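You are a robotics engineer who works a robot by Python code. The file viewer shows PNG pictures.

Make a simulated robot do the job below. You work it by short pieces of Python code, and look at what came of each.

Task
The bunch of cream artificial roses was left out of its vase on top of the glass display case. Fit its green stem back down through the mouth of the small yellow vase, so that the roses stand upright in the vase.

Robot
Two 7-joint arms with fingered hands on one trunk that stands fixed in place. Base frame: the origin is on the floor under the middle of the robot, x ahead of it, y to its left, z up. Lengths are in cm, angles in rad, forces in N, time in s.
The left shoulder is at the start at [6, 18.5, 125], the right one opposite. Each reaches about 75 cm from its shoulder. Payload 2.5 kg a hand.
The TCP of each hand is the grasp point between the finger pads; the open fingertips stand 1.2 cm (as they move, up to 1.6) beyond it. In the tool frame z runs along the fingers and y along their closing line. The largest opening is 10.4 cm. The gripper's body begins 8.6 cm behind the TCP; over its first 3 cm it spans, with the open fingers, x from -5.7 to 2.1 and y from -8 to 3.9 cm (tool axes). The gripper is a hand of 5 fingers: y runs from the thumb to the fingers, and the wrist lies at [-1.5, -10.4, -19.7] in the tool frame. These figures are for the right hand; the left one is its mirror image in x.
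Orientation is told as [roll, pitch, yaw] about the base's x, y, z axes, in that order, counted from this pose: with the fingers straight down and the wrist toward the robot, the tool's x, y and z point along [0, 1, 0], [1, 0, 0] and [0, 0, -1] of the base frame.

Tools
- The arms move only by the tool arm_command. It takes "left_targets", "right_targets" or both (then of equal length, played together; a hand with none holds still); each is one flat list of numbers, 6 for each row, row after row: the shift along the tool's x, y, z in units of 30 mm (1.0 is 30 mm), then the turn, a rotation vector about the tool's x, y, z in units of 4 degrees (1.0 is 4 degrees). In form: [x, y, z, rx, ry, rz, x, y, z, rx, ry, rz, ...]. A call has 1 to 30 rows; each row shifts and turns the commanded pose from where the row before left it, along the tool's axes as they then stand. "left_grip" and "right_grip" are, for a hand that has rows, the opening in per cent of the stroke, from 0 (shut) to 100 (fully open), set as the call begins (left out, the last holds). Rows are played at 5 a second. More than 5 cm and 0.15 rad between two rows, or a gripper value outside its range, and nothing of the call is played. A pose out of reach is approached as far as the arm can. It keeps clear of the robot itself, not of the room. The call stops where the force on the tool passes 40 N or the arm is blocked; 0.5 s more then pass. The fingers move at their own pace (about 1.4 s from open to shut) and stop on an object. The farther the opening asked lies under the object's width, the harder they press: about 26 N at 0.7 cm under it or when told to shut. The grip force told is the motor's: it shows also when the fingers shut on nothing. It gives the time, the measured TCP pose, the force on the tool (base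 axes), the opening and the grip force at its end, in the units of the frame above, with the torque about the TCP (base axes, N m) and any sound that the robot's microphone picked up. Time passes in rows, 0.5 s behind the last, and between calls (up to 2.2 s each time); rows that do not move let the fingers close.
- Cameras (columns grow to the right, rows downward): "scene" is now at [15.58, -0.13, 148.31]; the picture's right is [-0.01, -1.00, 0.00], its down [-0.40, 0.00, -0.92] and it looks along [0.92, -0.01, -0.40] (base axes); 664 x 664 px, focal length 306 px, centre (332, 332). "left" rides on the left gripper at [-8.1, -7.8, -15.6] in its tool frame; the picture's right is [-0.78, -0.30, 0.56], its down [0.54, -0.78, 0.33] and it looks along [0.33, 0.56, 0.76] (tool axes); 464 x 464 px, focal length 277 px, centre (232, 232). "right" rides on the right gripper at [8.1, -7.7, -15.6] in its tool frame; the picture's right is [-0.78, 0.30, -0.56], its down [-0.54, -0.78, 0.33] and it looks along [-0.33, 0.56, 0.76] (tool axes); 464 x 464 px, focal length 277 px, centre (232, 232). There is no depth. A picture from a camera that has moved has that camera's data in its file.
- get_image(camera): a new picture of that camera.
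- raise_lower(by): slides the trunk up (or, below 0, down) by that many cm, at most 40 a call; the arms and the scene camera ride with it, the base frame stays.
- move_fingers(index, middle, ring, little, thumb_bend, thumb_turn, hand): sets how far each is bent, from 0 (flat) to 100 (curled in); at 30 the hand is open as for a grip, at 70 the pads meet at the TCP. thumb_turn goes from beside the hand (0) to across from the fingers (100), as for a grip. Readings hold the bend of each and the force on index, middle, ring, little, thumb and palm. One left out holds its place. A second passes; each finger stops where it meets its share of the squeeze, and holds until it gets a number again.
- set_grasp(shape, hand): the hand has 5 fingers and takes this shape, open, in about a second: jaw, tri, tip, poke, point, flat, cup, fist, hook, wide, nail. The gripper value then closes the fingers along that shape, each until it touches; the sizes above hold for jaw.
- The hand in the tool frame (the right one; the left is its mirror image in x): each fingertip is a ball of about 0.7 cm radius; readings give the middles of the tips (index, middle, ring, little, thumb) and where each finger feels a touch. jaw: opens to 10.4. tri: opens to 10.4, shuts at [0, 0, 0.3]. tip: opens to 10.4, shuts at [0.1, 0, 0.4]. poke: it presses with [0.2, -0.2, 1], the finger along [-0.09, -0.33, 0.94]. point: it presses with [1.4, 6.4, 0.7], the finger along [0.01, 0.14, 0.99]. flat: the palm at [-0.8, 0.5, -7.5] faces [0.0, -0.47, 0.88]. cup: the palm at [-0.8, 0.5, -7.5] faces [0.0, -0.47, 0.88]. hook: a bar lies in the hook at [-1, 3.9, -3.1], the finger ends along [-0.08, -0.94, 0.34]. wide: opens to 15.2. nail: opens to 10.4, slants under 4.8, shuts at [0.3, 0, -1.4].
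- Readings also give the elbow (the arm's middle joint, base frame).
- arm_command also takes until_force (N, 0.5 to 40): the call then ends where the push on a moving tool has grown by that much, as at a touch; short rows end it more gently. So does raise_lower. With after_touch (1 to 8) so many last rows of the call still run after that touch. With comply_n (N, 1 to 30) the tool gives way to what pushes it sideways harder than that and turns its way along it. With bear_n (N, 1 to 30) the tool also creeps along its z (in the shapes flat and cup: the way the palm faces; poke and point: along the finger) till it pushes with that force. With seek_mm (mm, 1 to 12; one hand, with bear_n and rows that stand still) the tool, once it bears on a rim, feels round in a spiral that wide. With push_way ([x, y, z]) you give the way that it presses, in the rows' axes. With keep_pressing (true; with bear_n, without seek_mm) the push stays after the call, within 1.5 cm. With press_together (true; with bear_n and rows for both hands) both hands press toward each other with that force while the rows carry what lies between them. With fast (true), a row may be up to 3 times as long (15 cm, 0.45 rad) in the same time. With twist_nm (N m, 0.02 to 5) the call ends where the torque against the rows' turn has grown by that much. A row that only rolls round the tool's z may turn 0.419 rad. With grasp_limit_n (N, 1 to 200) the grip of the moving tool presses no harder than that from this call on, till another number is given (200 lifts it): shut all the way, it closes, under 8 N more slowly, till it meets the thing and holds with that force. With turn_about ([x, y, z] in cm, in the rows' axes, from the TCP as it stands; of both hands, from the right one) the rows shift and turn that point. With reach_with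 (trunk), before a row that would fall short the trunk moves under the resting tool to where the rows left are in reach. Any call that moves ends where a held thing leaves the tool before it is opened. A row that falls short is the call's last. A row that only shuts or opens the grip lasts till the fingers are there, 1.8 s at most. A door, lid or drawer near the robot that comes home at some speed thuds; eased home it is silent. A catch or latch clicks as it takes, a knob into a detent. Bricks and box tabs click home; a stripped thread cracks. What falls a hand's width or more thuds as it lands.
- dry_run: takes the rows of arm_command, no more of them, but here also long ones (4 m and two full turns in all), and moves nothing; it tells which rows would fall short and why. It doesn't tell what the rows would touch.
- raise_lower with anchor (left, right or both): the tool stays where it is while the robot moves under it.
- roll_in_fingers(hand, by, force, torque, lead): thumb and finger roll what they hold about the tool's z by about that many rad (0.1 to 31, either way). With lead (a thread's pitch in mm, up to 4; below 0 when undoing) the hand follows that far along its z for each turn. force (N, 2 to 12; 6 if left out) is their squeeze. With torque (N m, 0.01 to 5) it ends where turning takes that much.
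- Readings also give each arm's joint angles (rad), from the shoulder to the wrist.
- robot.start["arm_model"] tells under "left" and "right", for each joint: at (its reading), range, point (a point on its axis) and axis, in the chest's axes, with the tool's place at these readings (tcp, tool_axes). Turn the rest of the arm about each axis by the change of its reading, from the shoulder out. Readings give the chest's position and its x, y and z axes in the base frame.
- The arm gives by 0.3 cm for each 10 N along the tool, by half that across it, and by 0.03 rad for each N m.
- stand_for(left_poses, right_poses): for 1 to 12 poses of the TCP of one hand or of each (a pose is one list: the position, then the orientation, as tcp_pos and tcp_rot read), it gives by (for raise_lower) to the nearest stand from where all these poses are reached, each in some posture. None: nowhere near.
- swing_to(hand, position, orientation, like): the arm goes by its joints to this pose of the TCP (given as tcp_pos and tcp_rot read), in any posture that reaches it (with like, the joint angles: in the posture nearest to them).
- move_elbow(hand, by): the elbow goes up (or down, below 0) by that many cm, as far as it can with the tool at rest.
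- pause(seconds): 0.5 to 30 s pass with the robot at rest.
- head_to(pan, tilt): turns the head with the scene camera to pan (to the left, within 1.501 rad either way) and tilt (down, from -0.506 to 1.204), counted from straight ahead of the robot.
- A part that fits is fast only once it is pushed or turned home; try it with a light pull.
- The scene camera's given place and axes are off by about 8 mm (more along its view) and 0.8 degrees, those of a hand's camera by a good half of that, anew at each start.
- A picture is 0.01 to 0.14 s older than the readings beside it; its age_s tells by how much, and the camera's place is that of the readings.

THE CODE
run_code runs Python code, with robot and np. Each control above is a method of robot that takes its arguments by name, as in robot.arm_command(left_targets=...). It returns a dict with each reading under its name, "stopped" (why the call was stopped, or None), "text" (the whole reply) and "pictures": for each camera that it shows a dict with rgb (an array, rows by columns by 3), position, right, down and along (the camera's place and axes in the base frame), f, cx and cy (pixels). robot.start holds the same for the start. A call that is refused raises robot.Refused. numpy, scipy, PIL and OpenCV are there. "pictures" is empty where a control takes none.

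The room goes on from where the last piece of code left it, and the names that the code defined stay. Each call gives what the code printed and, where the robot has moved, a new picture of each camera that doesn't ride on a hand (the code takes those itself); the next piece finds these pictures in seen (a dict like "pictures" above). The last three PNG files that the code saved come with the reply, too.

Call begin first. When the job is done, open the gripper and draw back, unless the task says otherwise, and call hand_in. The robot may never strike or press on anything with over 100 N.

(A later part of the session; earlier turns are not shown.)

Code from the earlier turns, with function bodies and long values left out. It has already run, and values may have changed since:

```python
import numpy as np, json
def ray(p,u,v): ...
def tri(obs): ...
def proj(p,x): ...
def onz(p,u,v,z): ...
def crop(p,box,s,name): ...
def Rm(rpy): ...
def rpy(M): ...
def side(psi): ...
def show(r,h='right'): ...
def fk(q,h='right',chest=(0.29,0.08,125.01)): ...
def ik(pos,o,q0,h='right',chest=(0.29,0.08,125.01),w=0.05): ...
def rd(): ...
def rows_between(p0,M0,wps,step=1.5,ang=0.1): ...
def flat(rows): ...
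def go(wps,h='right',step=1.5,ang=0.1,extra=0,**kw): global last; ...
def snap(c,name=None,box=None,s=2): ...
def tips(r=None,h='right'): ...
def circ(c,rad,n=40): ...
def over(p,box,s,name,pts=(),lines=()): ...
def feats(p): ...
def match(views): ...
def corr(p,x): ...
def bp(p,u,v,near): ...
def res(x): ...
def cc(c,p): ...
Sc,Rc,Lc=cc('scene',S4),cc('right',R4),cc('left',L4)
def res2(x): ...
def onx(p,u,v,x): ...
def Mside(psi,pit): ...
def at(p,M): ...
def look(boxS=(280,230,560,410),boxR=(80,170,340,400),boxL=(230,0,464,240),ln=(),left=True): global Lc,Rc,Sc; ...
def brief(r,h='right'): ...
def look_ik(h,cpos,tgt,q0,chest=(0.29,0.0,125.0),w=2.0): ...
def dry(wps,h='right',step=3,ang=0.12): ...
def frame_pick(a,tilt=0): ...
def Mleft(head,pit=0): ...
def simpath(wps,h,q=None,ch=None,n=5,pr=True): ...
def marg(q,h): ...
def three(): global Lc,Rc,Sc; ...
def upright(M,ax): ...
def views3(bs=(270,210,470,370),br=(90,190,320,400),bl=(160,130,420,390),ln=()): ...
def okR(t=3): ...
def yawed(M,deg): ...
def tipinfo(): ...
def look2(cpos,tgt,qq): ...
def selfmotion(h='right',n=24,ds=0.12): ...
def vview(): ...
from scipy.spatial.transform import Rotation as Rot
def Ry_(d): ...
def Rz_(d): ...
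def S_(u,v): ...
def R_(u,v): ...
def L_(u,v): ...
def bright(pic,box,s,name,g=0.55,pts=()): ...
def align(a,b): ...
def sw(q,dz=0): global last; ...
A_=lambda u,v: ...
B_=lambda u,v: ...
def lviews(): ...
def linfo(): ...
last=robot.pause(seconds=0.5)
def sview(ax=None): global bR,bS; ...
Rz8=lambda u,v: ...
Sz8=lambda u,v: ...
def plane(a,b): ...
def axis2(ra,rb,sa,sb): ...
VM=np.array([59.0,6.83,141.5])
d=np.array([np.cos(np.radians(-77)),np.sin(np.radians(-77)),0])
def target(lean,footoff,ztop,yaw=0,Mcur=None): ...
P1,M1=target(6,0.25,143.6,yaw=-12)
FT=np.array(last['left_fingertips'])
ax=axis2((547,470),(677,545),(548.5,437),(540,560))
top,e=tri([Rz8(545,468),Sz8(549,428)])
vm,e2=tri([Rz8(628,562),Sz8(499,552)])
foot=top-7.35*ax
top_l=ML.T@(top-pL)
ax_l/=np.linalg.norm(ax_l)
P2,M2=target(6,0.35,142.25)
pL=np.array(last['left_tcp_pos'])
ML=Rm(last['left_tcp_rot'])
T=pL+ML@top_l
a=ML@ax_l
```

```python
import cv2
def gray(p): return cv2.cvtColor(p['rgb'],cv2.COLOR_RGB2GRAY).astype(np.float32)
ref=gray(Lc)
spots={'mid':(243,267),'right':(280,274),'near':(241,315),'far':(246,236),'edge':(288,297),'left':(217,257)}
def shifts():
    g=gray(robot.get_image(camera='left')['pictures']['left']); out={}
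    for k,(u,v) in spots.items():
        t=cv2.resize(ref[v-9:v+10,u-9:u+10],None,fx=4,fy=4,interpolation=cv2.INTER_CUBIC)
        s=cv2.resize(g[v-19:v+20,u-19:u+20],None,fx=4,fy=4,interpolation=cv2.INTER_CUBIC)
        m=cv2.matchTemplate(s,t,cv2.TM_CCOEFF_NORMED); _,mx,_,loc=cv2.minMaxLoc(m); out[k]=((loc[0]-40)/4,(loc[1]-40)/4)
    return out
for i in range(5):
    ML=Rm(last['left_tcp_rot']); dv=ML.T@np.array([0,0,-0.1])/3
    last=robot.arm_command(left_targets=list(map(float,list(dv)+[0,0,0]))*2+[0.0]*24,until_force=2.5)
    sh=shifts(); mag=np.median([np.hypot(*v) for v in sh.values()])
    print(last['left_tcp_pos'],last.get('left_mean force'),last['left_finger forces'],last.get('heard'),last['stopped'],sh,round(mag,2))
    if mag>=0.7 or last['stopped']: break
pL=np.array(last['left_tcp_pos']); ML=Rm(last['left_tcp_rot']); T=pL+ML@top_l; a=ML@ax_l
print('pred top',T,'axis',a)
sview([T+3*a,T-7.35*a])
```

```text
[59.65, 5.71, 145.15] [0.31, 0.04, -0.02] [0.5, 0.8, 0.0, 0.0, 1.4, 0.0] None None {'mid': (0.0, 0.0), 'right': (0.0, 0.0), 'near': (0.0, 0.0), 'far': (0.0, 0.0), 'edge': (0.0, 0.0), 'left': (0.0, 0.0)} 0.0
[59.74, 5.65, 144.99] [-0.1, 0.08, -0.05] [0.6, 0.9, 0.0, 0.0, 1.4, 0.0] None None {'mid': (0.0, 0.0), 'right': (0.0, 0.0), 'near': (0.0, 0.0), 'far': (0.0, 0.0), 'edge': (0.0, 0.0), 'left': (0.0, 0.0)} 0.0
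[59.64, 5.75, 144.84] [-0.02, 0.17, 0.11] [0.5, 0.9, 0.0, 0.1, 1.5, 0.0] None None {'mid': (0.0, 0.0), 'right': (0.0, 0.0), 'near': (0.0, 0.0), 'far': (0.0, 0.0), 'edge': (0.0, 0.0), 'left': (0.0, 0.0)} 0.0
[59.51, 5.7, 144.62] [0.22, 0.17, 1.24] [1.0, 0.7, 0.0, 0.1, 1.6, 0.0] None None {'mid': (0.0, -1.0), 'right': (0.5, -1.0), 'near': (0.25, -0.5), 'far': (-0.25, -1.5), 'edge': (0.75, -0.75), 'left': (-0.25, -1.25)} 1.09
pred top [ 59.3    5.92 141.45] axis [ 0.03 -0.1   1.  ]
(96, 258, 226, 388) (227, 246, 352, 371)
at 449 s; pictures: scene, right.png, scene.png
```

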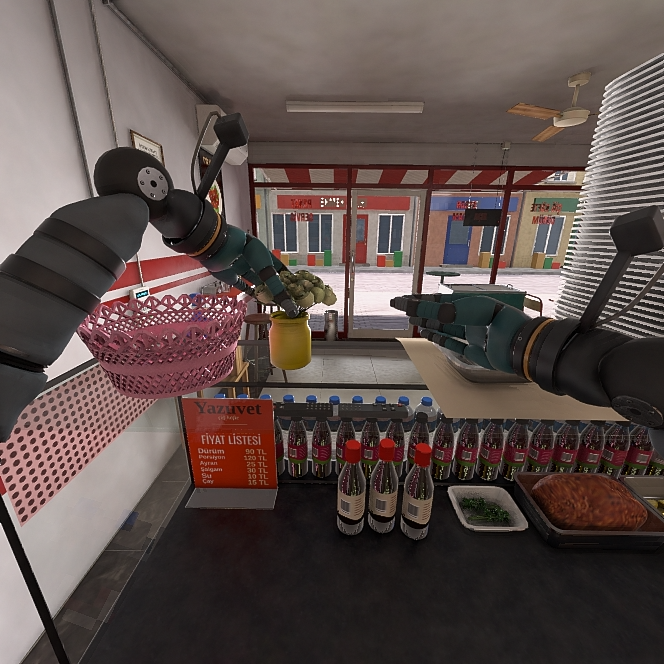

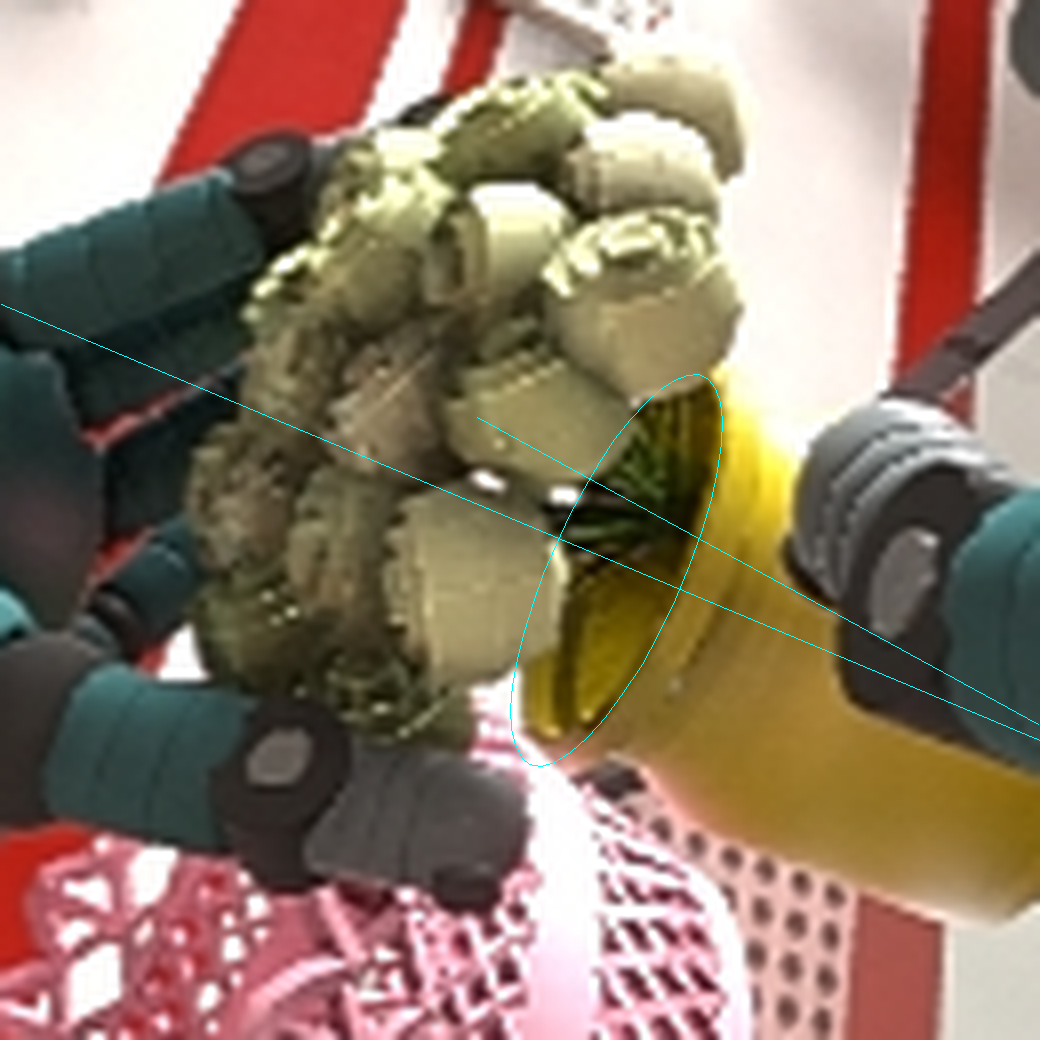

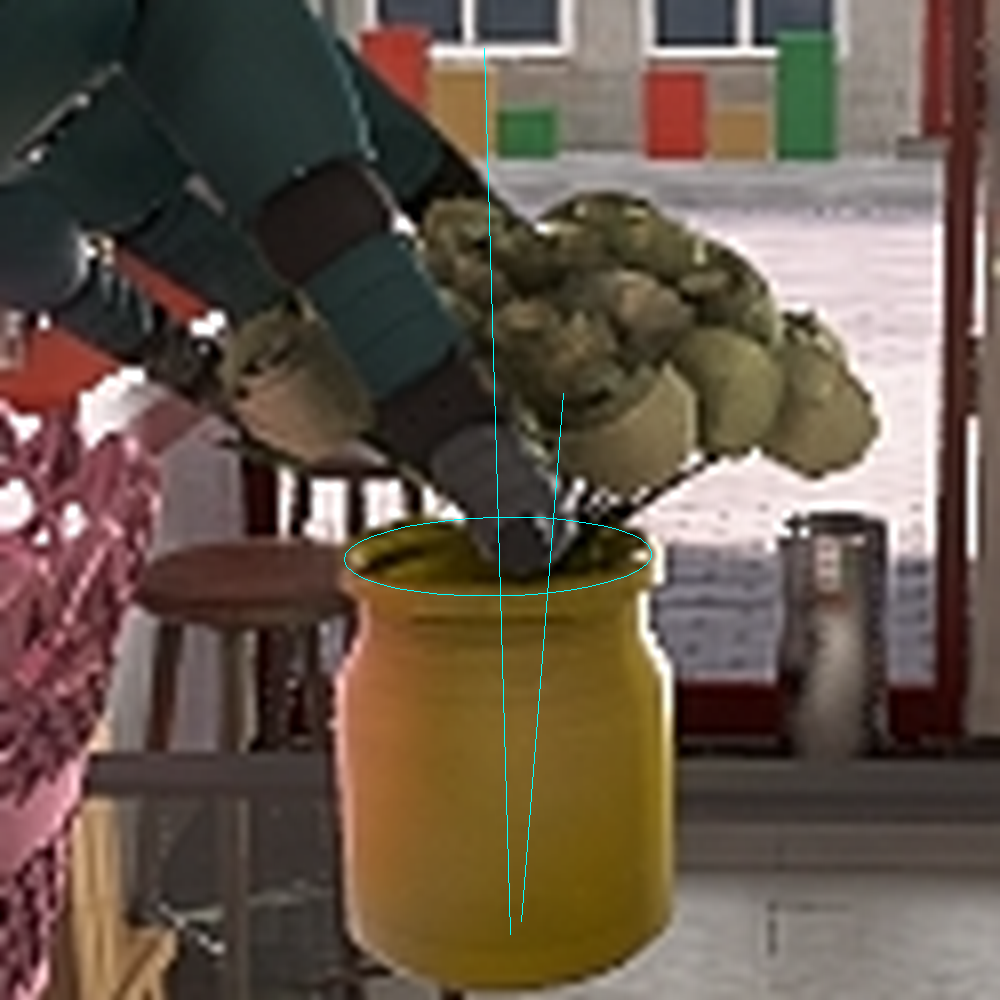

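```python
last=robot.move_fingers(index=27,middle=30,ring=28,thumb_bend=10,hand='left'); linfo()
for i in range(3):
    last=robot.pause(seconds=1.0); linfo(); print(last.get('left_mean force'))
sview([T+3*a,T-7.35*a]); over(Lc,(100,120,360,400),3,'left')
```

```text
L [59.52, 5.69, 144.6] bend [34.0, 34.0, 31.0, 2.0, 16.0, 100.0] ff [0.8, 0.1, 0.0, 0.1, 0.1, 0.1] w 10.97 
  tips [[-0.73, 5.39, 0.43], [1.18, 5.39, 0.39], [2.84, 5.79, -0.02], [5.28, 7.52, -3.59], [1.76, -6.75, -0.5]] 
  touch [[-0.58, 4.56, -2.01], None, None, None, None] | R ff [0.0, 0.1, 0.0, 0.1, 0.0, 0.1] heard None stopped None
L [59.54, 5.69, 144.58] bend [30.0, 31.0, 29.0, 0.0, 12.0, 100.0] ff [0.0, 0.1, 0.0, 0.0, 0.4, 0.1] w 11.64 
  tips [[-0.81, 5.86, 0.32], [1.15, 5.79, 0.4], [2.74, 6.06, -0.06], [5.31, 7.6, -3.6], [1.94, -6.95, -0.54]] 
  touch None | R ff [0.0, 0.1, 0.0, 0.0, 0.1, 0.1] heard None stopped None
[-0.16, 0.23, 0.71]
L [59.52, 5.66, 144.59] bend [28.0, 30.0, 28.0, 0.0, 0.0, 100.0] ff [0.0, 0.0, 0.1, 0.1, 0.1, 0.1] w 12.07 
  tips [[-0.69, 6.22, 0.07], [1.14, 5.91, 0.43], [2.84, 6.27, -0.18], [5.31, 7.6, -3.6], [1.71, -7.08, -0.71]] 
  touch None | R ff [0.0, 0.0, 0.0, 0.0, 0.0, 0.0] heard None stopped None
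[-0.24, -0.03, 0.25]
L [59.53, 5.69, 144.59] bend [29.0, 30.0, 28.0, 0.0, 17.0, 100.0] ff [0.1, 0.0, 0.1, 0.0, 0.0, 0.1] w 11.63 
  tips [[-0.68, 6.04, 0.23], [1.14, 5.91, 0.43], [2.84, 6.27, -0.18], [5.31, 7.6, -3.6], [1.58, -6.82, -0.41]] 
  touch None | R ff [0.0, 0.0, 0.0, 0.1, 0.0, 0.0] heard None stopped None
[-0.18, 0.08, -0.07]
(96, 258, 226, 388) (227, 246, 352, 371)
at 453 s; pictures: scene, right.png, scene.png, left.png
```

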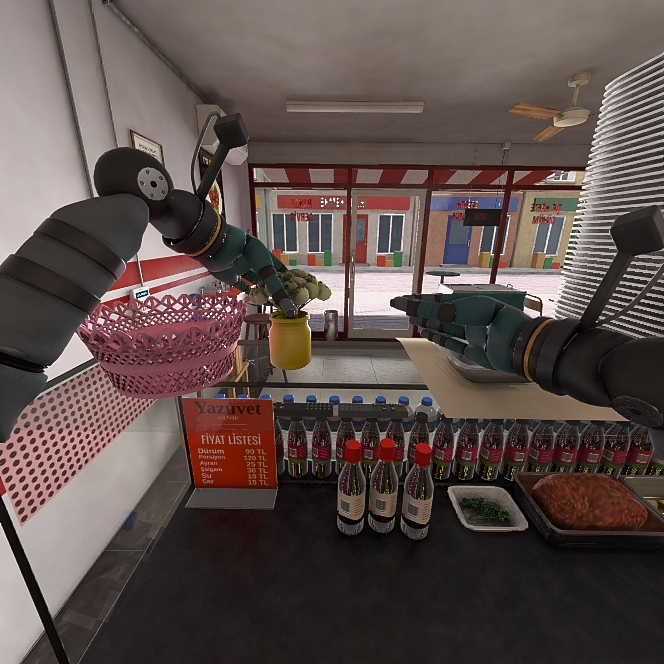

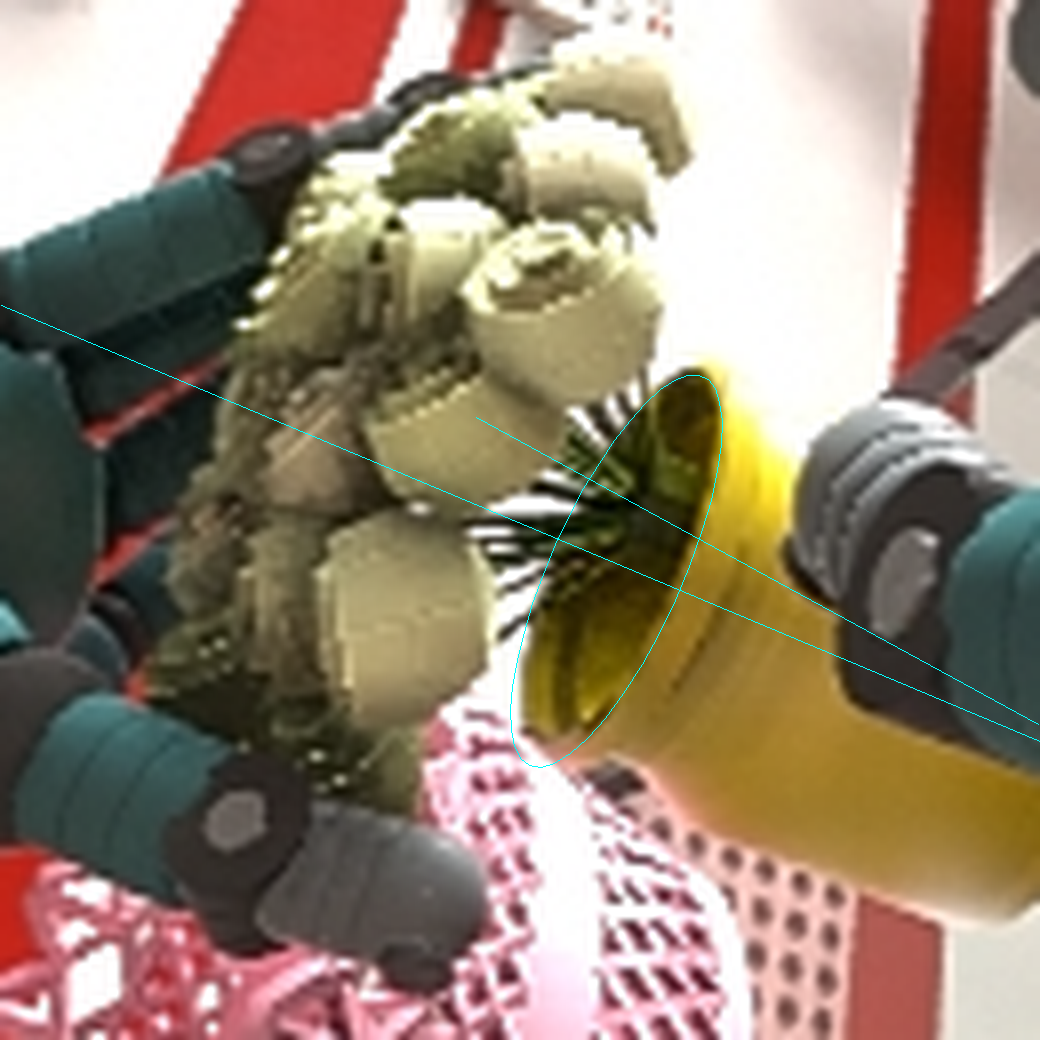

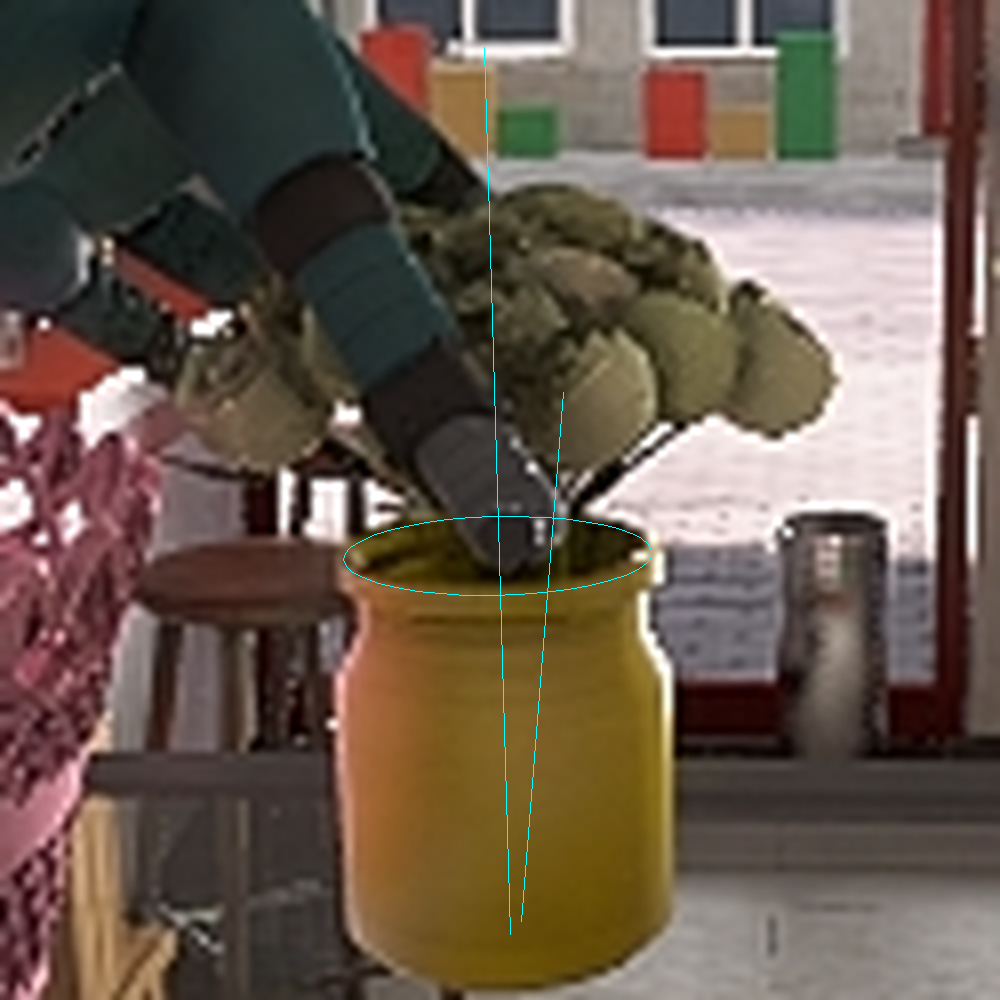

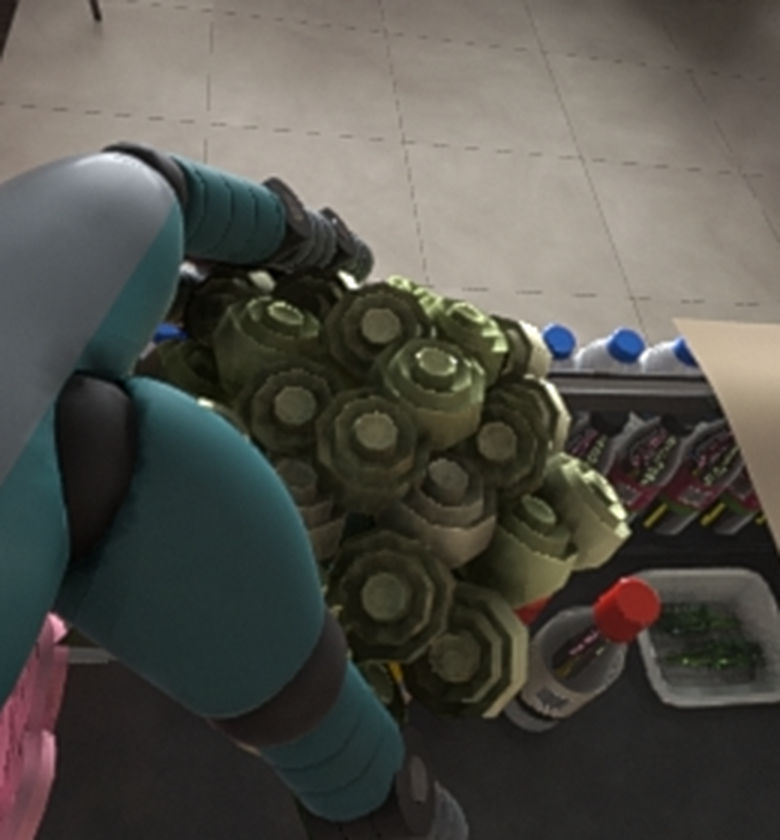

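```python
ref=gray(Lc); spots={'mid':(225,264),'right':(265,267),'near':(228,319),'far':(226,228),'edge':(278,293)}
last=robot.move_fingers(index=14,middle=16,ring=18,thumb_bend=0,hand='left'); linfo(); print(shifts())
for i in range(4):
    last=robot.pause(seconds=1.0); linfo(); print(shifts())
sview(); over(Lc,(100,120,360,400),3,'left')
```

```text
L [59.53, 5.68, 144.59] bend [26.0, 21.0, 18.0, 0.0, 27.0, 100.0] ff [0.1, 0.1, 0.0, 0.1, 0.1, 0.1] w 11.92 
  tips [[-0.83, 6.52, 0.0], [1.04, 7.38, 0.02], [2.85, 7.54, -0.63], [5.31, 7.6, -3.6], [1.7, -6.66, -0.37]] 
  touch None | R ff [0.1, 0.0, 0.1, 0.0, 0.2, 0.0] heard None stopped None
{'mid': (1.25, -2.5), 'right': (0.5, -2.5), 'near': (1.5, -3.25), 'far': (0.75, -2.0), 'edge': (0.5, -2.75)}
L [59.53, 5.68, 144.59] bend [23.0, 17.0, 18.0, 0.0, 5.0, 100.0] ff [0.1, 0.0, 0.1, 0.1, 0.0, 0.0] w 12.95 
  tips [[-0.77, 7.03, -0.37], [1.02, 8.22, -0.21], [2.88, 7.68, -0.7], [5.31, 7.6, -3.6], [1.58, -7.18, -0.7]] 
  touch None | R ff [0.0, 0.0, 0.0, 0.0, 0.0, 0.0] heard None stopped None
{'mid': (-0.25, -1.5), 'right': (-0.5, -1.5), 'near': (0.25, -1.75), 'far': (-0.5, -1.25), 'edge': (-0.25, -1.75)}
L [59.53, 5.68, 144.59] bend [16.0, 17.0, 18.0, 0.0, 3.0, 100.0] ff [0.0, 0.0, 0.0, 0.1, 0.0, 0.0] w 13.82 
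  tips [[-0.81, 7.66, -0.59], [1.02, 8.22, -0.21], [2.88, 7.68, -0.7], [5.31, 7.6, -3.6], [1.53, -7.42, -0.78]] 
  touch None | R ff [0.1, 0.1, 0.0, 0.1, 0.0, 0.1] heard None stopped None
{'mid': (-0.25, -1.5), 'right': (-0.5, -1.5), 'near': (0.25, -1.75), 'far': (-0.5, -1.25), 'edge': (-0.25, -1.75)}
L [59.53, 5.68, 144.59] bend [14.0, 17.0, 18.0, 0.0, 8.0, 100.0] ff [0.0, 0.1, 0.0, 0.0, 0.0, 0.1] w 14.01 
  tips [[-0.88, 7.99, -0.87], [1.02, 8.22, -0.21], [2.88, 7.68, -0.7], [5.31, 7.6, -3.6], [1.43, -7.26, -0.66]] 
  touch None | R ff [0.0, 0.0, 0.1, 0.1, 0.0, 0.0] heard None stopped None
{'mid': (-0.25, -1.5), 'right': (-0.5, -1.5), 'near': (0.0, -1.5), 'far': (-0.5, -1.25), 'edge': (-0.25, -1.5)}
L [59.53, 5.68, 144.59] bend [14.0, 17.0, 18.0, 0.0, 6.0, 100.0] ff [0.0, 0.0, 0.0, 0.0, 0.0, 0.1] w 14.11 
  tips [[-0.88, 7.99, -0.87], [1.02, 8.22, -0.21], [2.88, 7.68, -0.7], [5.31, 7.6, -3.6], [1.33, -7.44, -0.58]] 
  touch None | R ff [0.0, 0.0, 0.0, 0.0, 0.0, 0.0] heard None stopped None
{'mid': (0.0, -1.25), 'right': (-0.5, -1.5), 'near': (0.0, -1.5), 'far': (-0.5, -1.25), 'edge': (-0.25, -1.75)}
(96, 258, 226, 388) (227, 246, 352, 371)
at 458 s; pictures: scene, right.png, scene.png, left.png
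```

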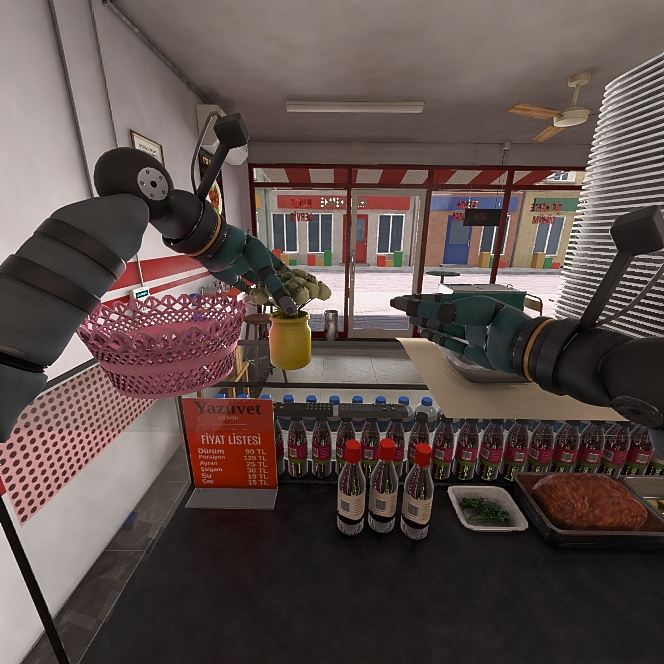

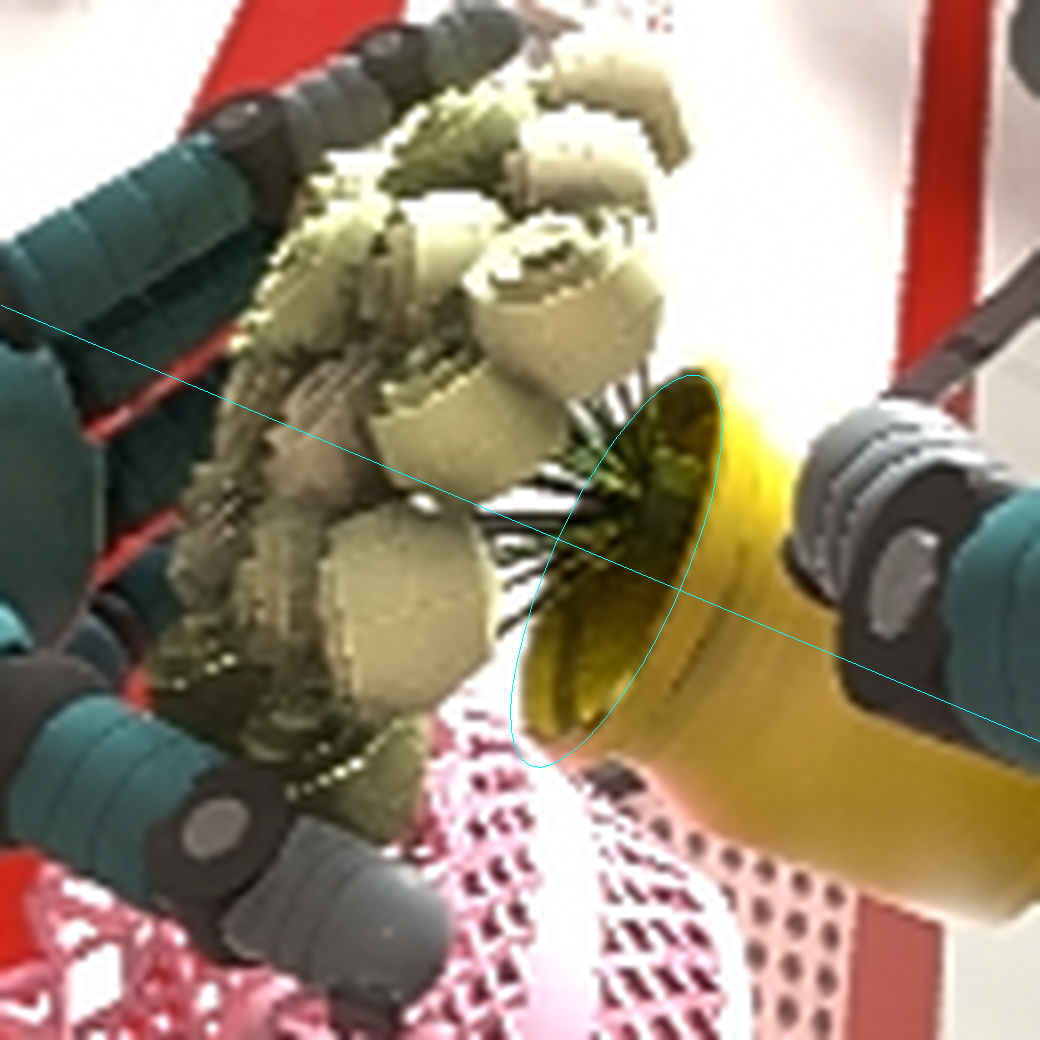

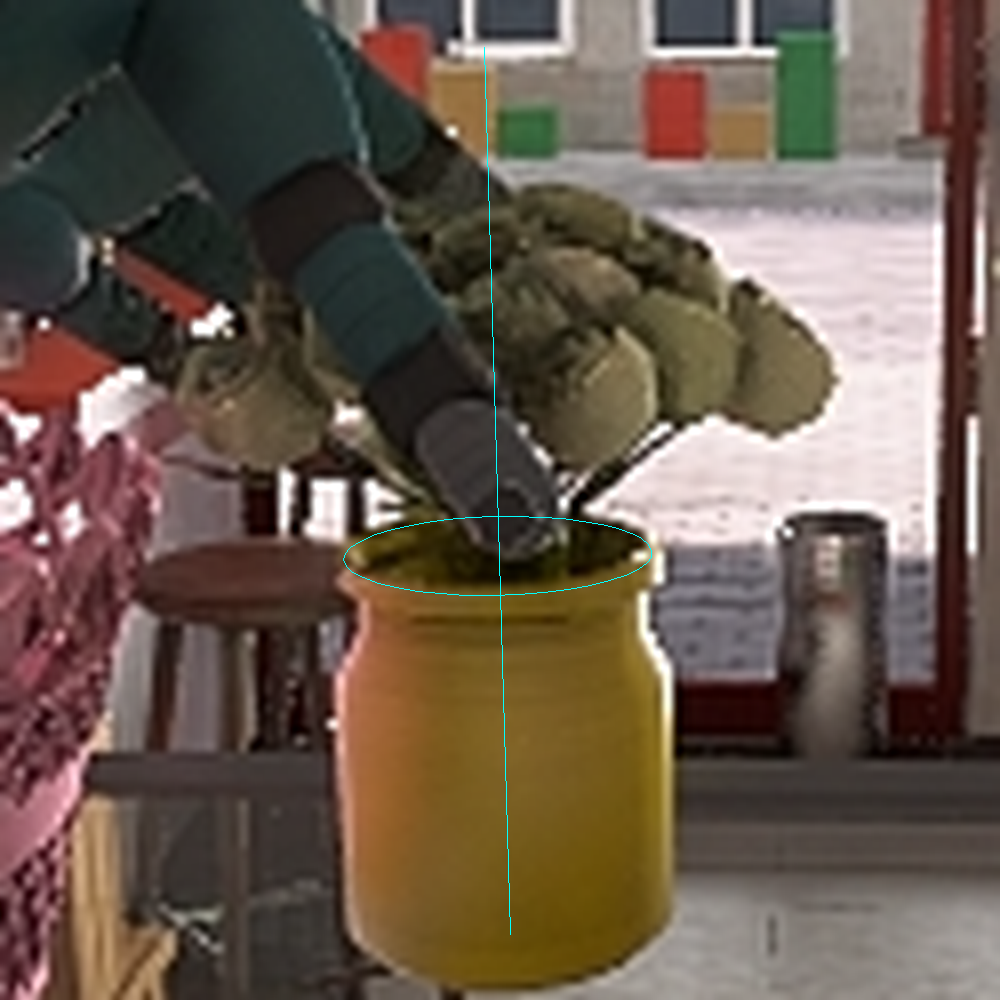

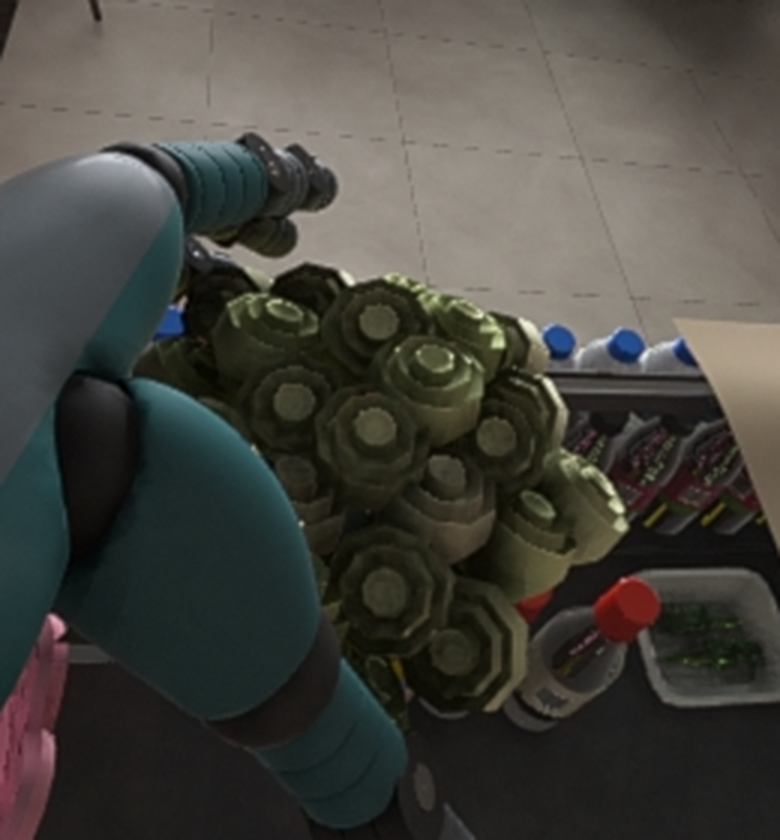

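```python
pL=np.array(last['left_tcp_pos']); ML=Rm(last['left_tcp_rot']); zt=ML[:,2]; print(zt)
W1=[(pL-4.0*zt,ML)]
W2=[(pL-4.0*zt+np.array([-1.5,5,2.0]),ML),(np.array([50,19,153.]),ML)]
print(dry(W1+W2,'left',0.8,0.05))
FT=np.array(last['left_fingertips'])
for P,M in W1+W2: print(P.round(1),(P+FT@M.T).round(1).tolist())
```

```text
[ 0.14 -0.72 -0.68]
25 every row is in reach
left fingertips at the last pose, as now bent (base frame): [[57.8, 20.6, 154.4], [57.8, 21.5, 152.4], [57.0, 23.0, 151.5], [56.1, 26.6, 151.7], [42.5, 18.8, 152.7]]
True
[ 59.    8.5 147.3] [[66.8, 10.2, 148.5], [66.8, 11.0, 146.7], [66.0, 12.5, 145.7], [65.2, 16.2, 145.9], [51.4, 8.4, 146.8]]
[ 57.5  13.5 149.3] [[65.3, 15.2, 150.5], [65.3, 16.0, 148.7], [64.5, 17.5, 147.7], [63.7, 21.2, 147.9], [49.9, 13.4, 148.8]]
[ 50.  19. 153.] [[57.8, 20.6, 154.2], [57.9, 21.5, 152.4], [57.0, 23.0, 151.3], [56.2, 26.6, 151.5], [42.4, 18.8, 152.5]]
at 458 s; pictures: scene
```

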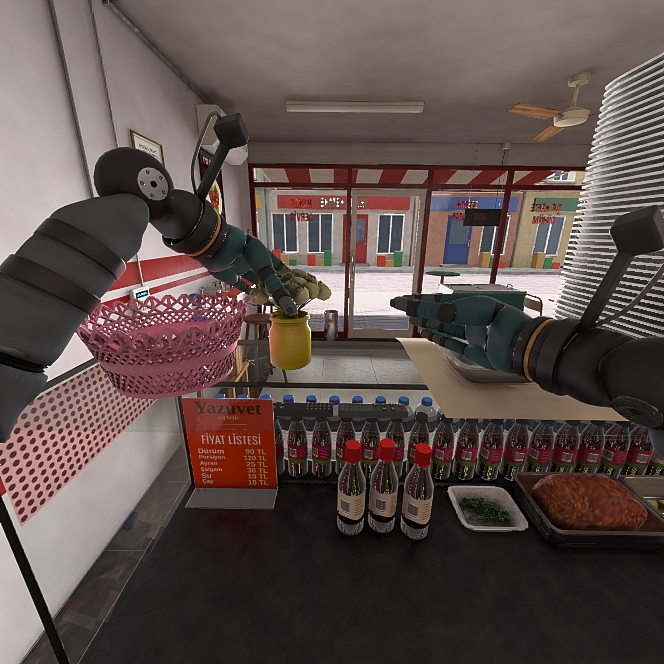

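```python
r=go(W1,h='left',step=0.3,ang=0.05,until_force=3)
linfo(); sview(); over(Lc,(100,120,400,420),3,'left')
```

```text
pos [59.01, 8.61, 147.48] rot [-0.82, 0.005, 0.198] F [-0.1, 0.3, -0.2] T [0.0, 0.03, -0.03] w 14.18 gf 0.0 
  q [2.037, 0.356, -0.916, 0.742, -1.745, 1.45, -2.197] elbow [28.64, 26.35, 141.0] chest [0.54, 0.0, 128.33] stopped None
  ff [0.0, 0.0, 0.0, 0.0, 0.1, 0.0] []
L [59.01, 8.61, 147.48] bend [14.0, 17.0, 18.0, 0.0, 4.0, 100.0] ff [0.0, 0.0, 0.0, 0.0, 0.1, 0.0] w 14.18 
  tips [[-0.88, 7.99, -0.87], [1.02, 8.22, -0.21], [2.88, 7.68, -0.7], [5.31, 7.6, -3.6], [1.58, -7.45, -0.83]] 
  touch None | R ff [0.1, 0.0, 0.0, 0.1, 0.0, 0.0] heard None stopped None
(96, 258, 226, 388) (227, 246, 352, 371)
at 461 s; pictures: scene, right.png, scene.png, left.png
```

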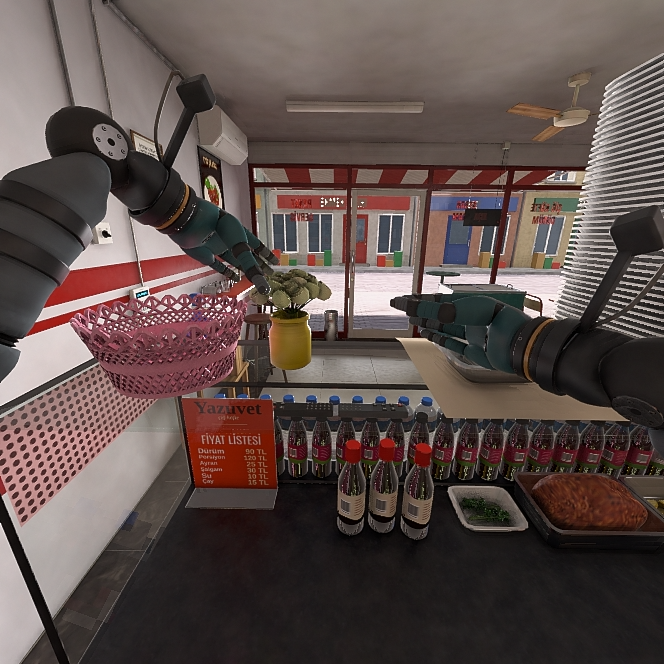

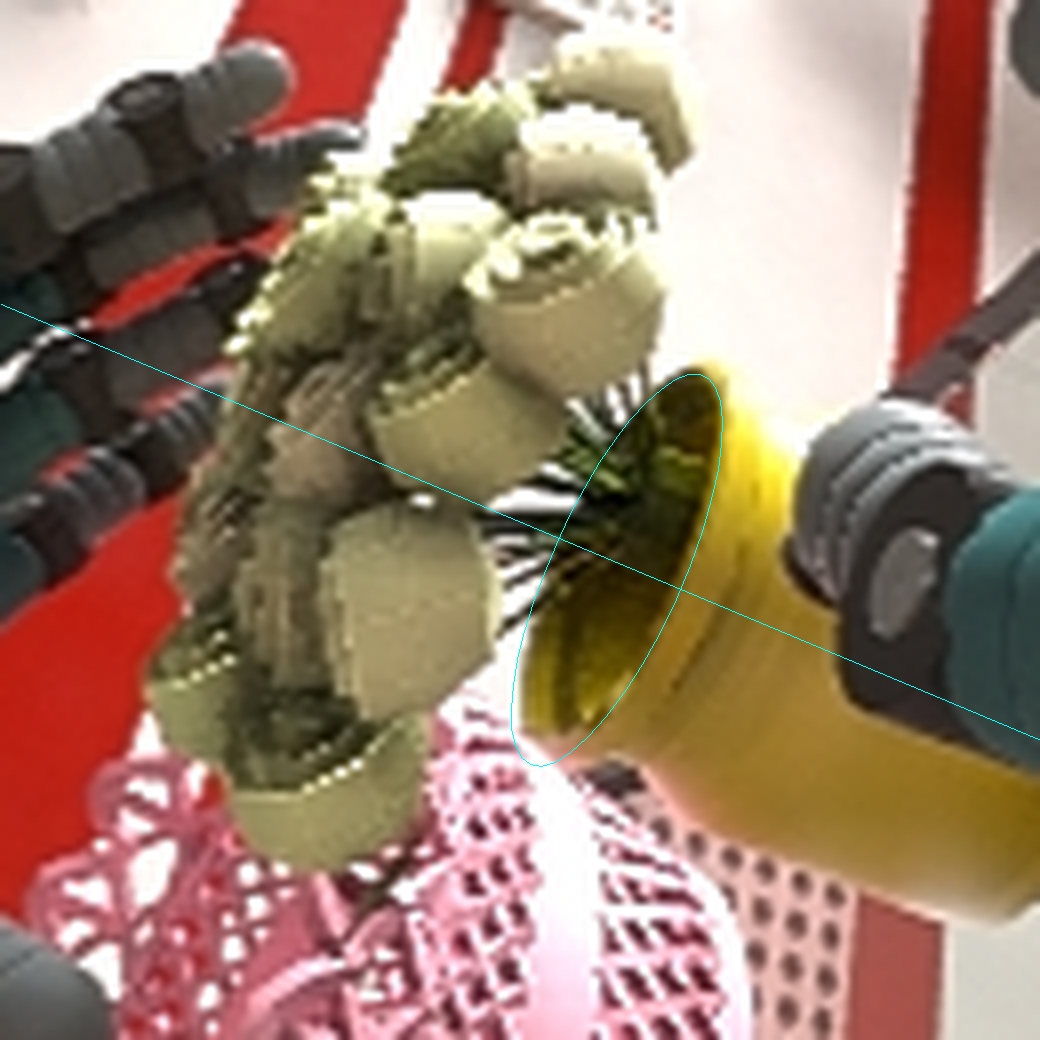

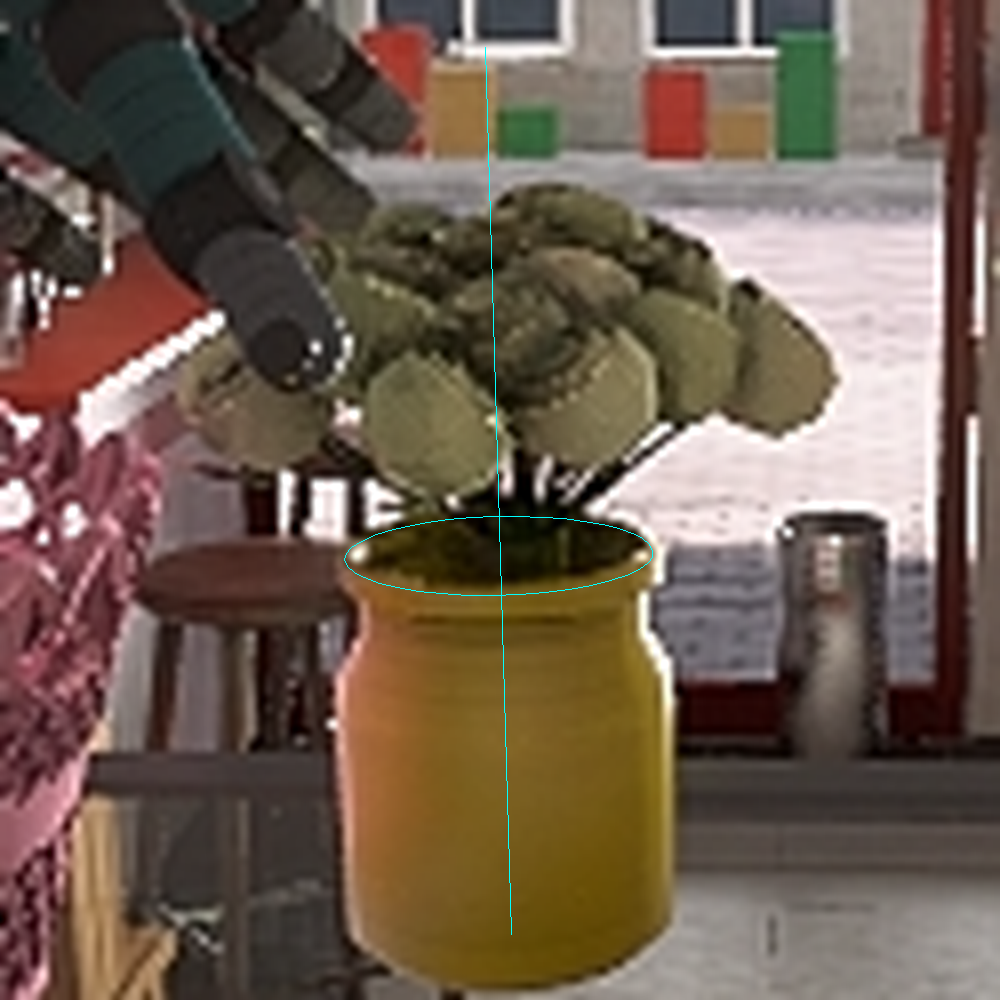

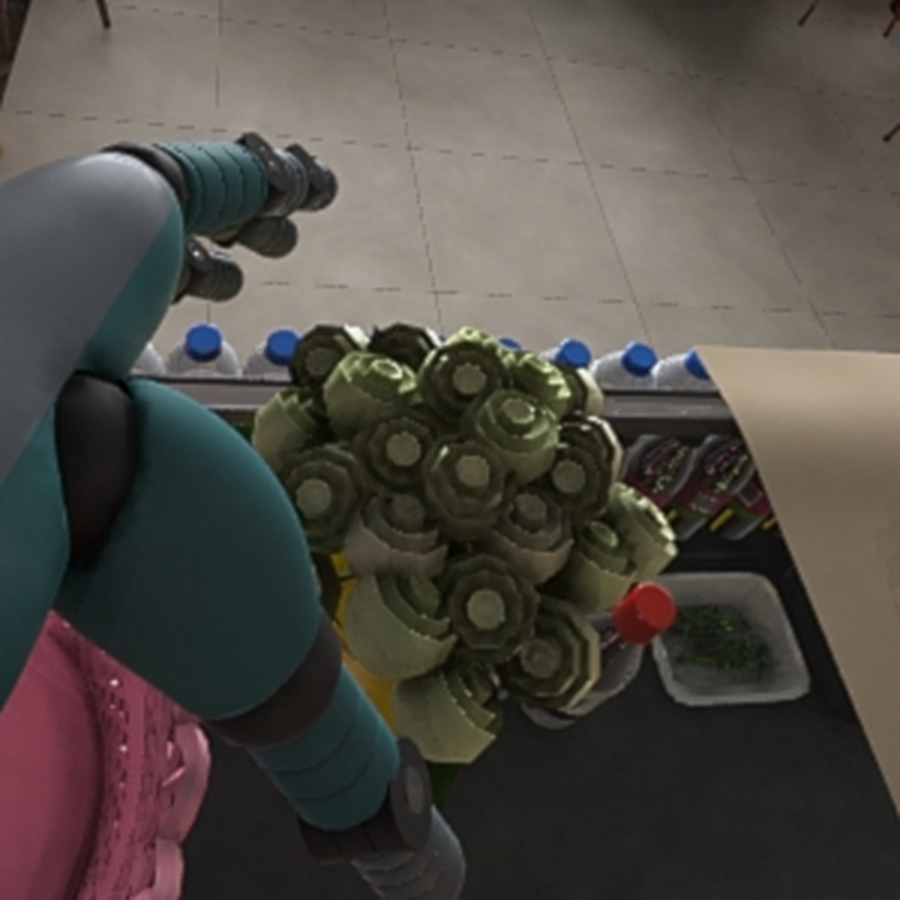

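```python
r=go(W2,h='left',step=0.8,ang=0.05,until_force=4)
W3=[(np.array([36,26,155.]),Mleft(-70,25))]
if dry(W3,'left',1.5,0.06): r=go(W3,h='left',step=1.5,ang=0.06,until_force=6)
p0=np.array(last['right_tcp_pos']); M0=Rm(last['right_tcp_rot'])
W4=[(np.array([46,-13,147.]),M0),(np.array([36,-16,147.]),M0)]
ok=dry(W4,'right',1.5,0.06); simpath(W4,'right')
print(last.get('heard'))
sview()
```

```text
pos [49.86, 18.99, 152.89] rot [-0.816, 0.003, 0.211] F [0.9, 0.1, 0.8] T [-0.01, 0.0, 0.01] w 14.16 gf 0.1 
  q [2.21, 0.571, -0.833, 0.798, -1.695, 1.744, -2.251] elbow [24.12, 31.78, 142.84] chest [0.49, -0.02, 127.8] stopped None
  ff [0.1, 0.0, 0.0, 0.0, 0.1, 0.1] []
11 every row is in reach
left fingertips at the last pose, as now bent (base frame): [[43.4, 29.1, 156.3], [43.5, 29.4, 154.2], [42.7, 30.4, 152.7], [41.3, 33.8, 151.8], [28.6, 24.8, 153.9]]
pos [36.17, 26.12, 155.12] rot [-1.139, -0.003, 0.342] F [0.1, -0.1, -0.2] T [0.01, 0.0, -0.02] w 14.2 gf 0.0 
  q [2.11, 1.051, -0.579, 1.405, -1.449, 1.801, -1.759] elbow [17.17, 41.58, 136.74] chest [0.46, 0.19, 127.74] stopped None
  ff [0.0, 0.1, 0.0, 0.0, 0.0, 0.0] []
13 every row is in reach
right fingertips at the last pose, as now bent (base frame): [[37.9, -16.7, 147.5], [42.3, -18.7, 145.5], [42.0, -19.1, 143.7], [40.6, -20.5, 142.2], [33.7, -15.1, 148.0]]
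[ 1.41  1.1  -0.55  2.09  1.24 -0.99  2.16] err 0.00 elbow [ 19.5  -41.86 127.38] wrist [ 28.36 -26.72 145.99]
[ 1.36  1.6  -0.39  2.32  1.65 -0.81  2.17] err 0.00 elbow [  6.49 -45.32 129.56] wrist [ 18.36 -29.72 145.99]
None
(97, 257, 227, 387) (228, 243, 353, 368)
at 476 s; pictures: scene, right.png, scene.png
```

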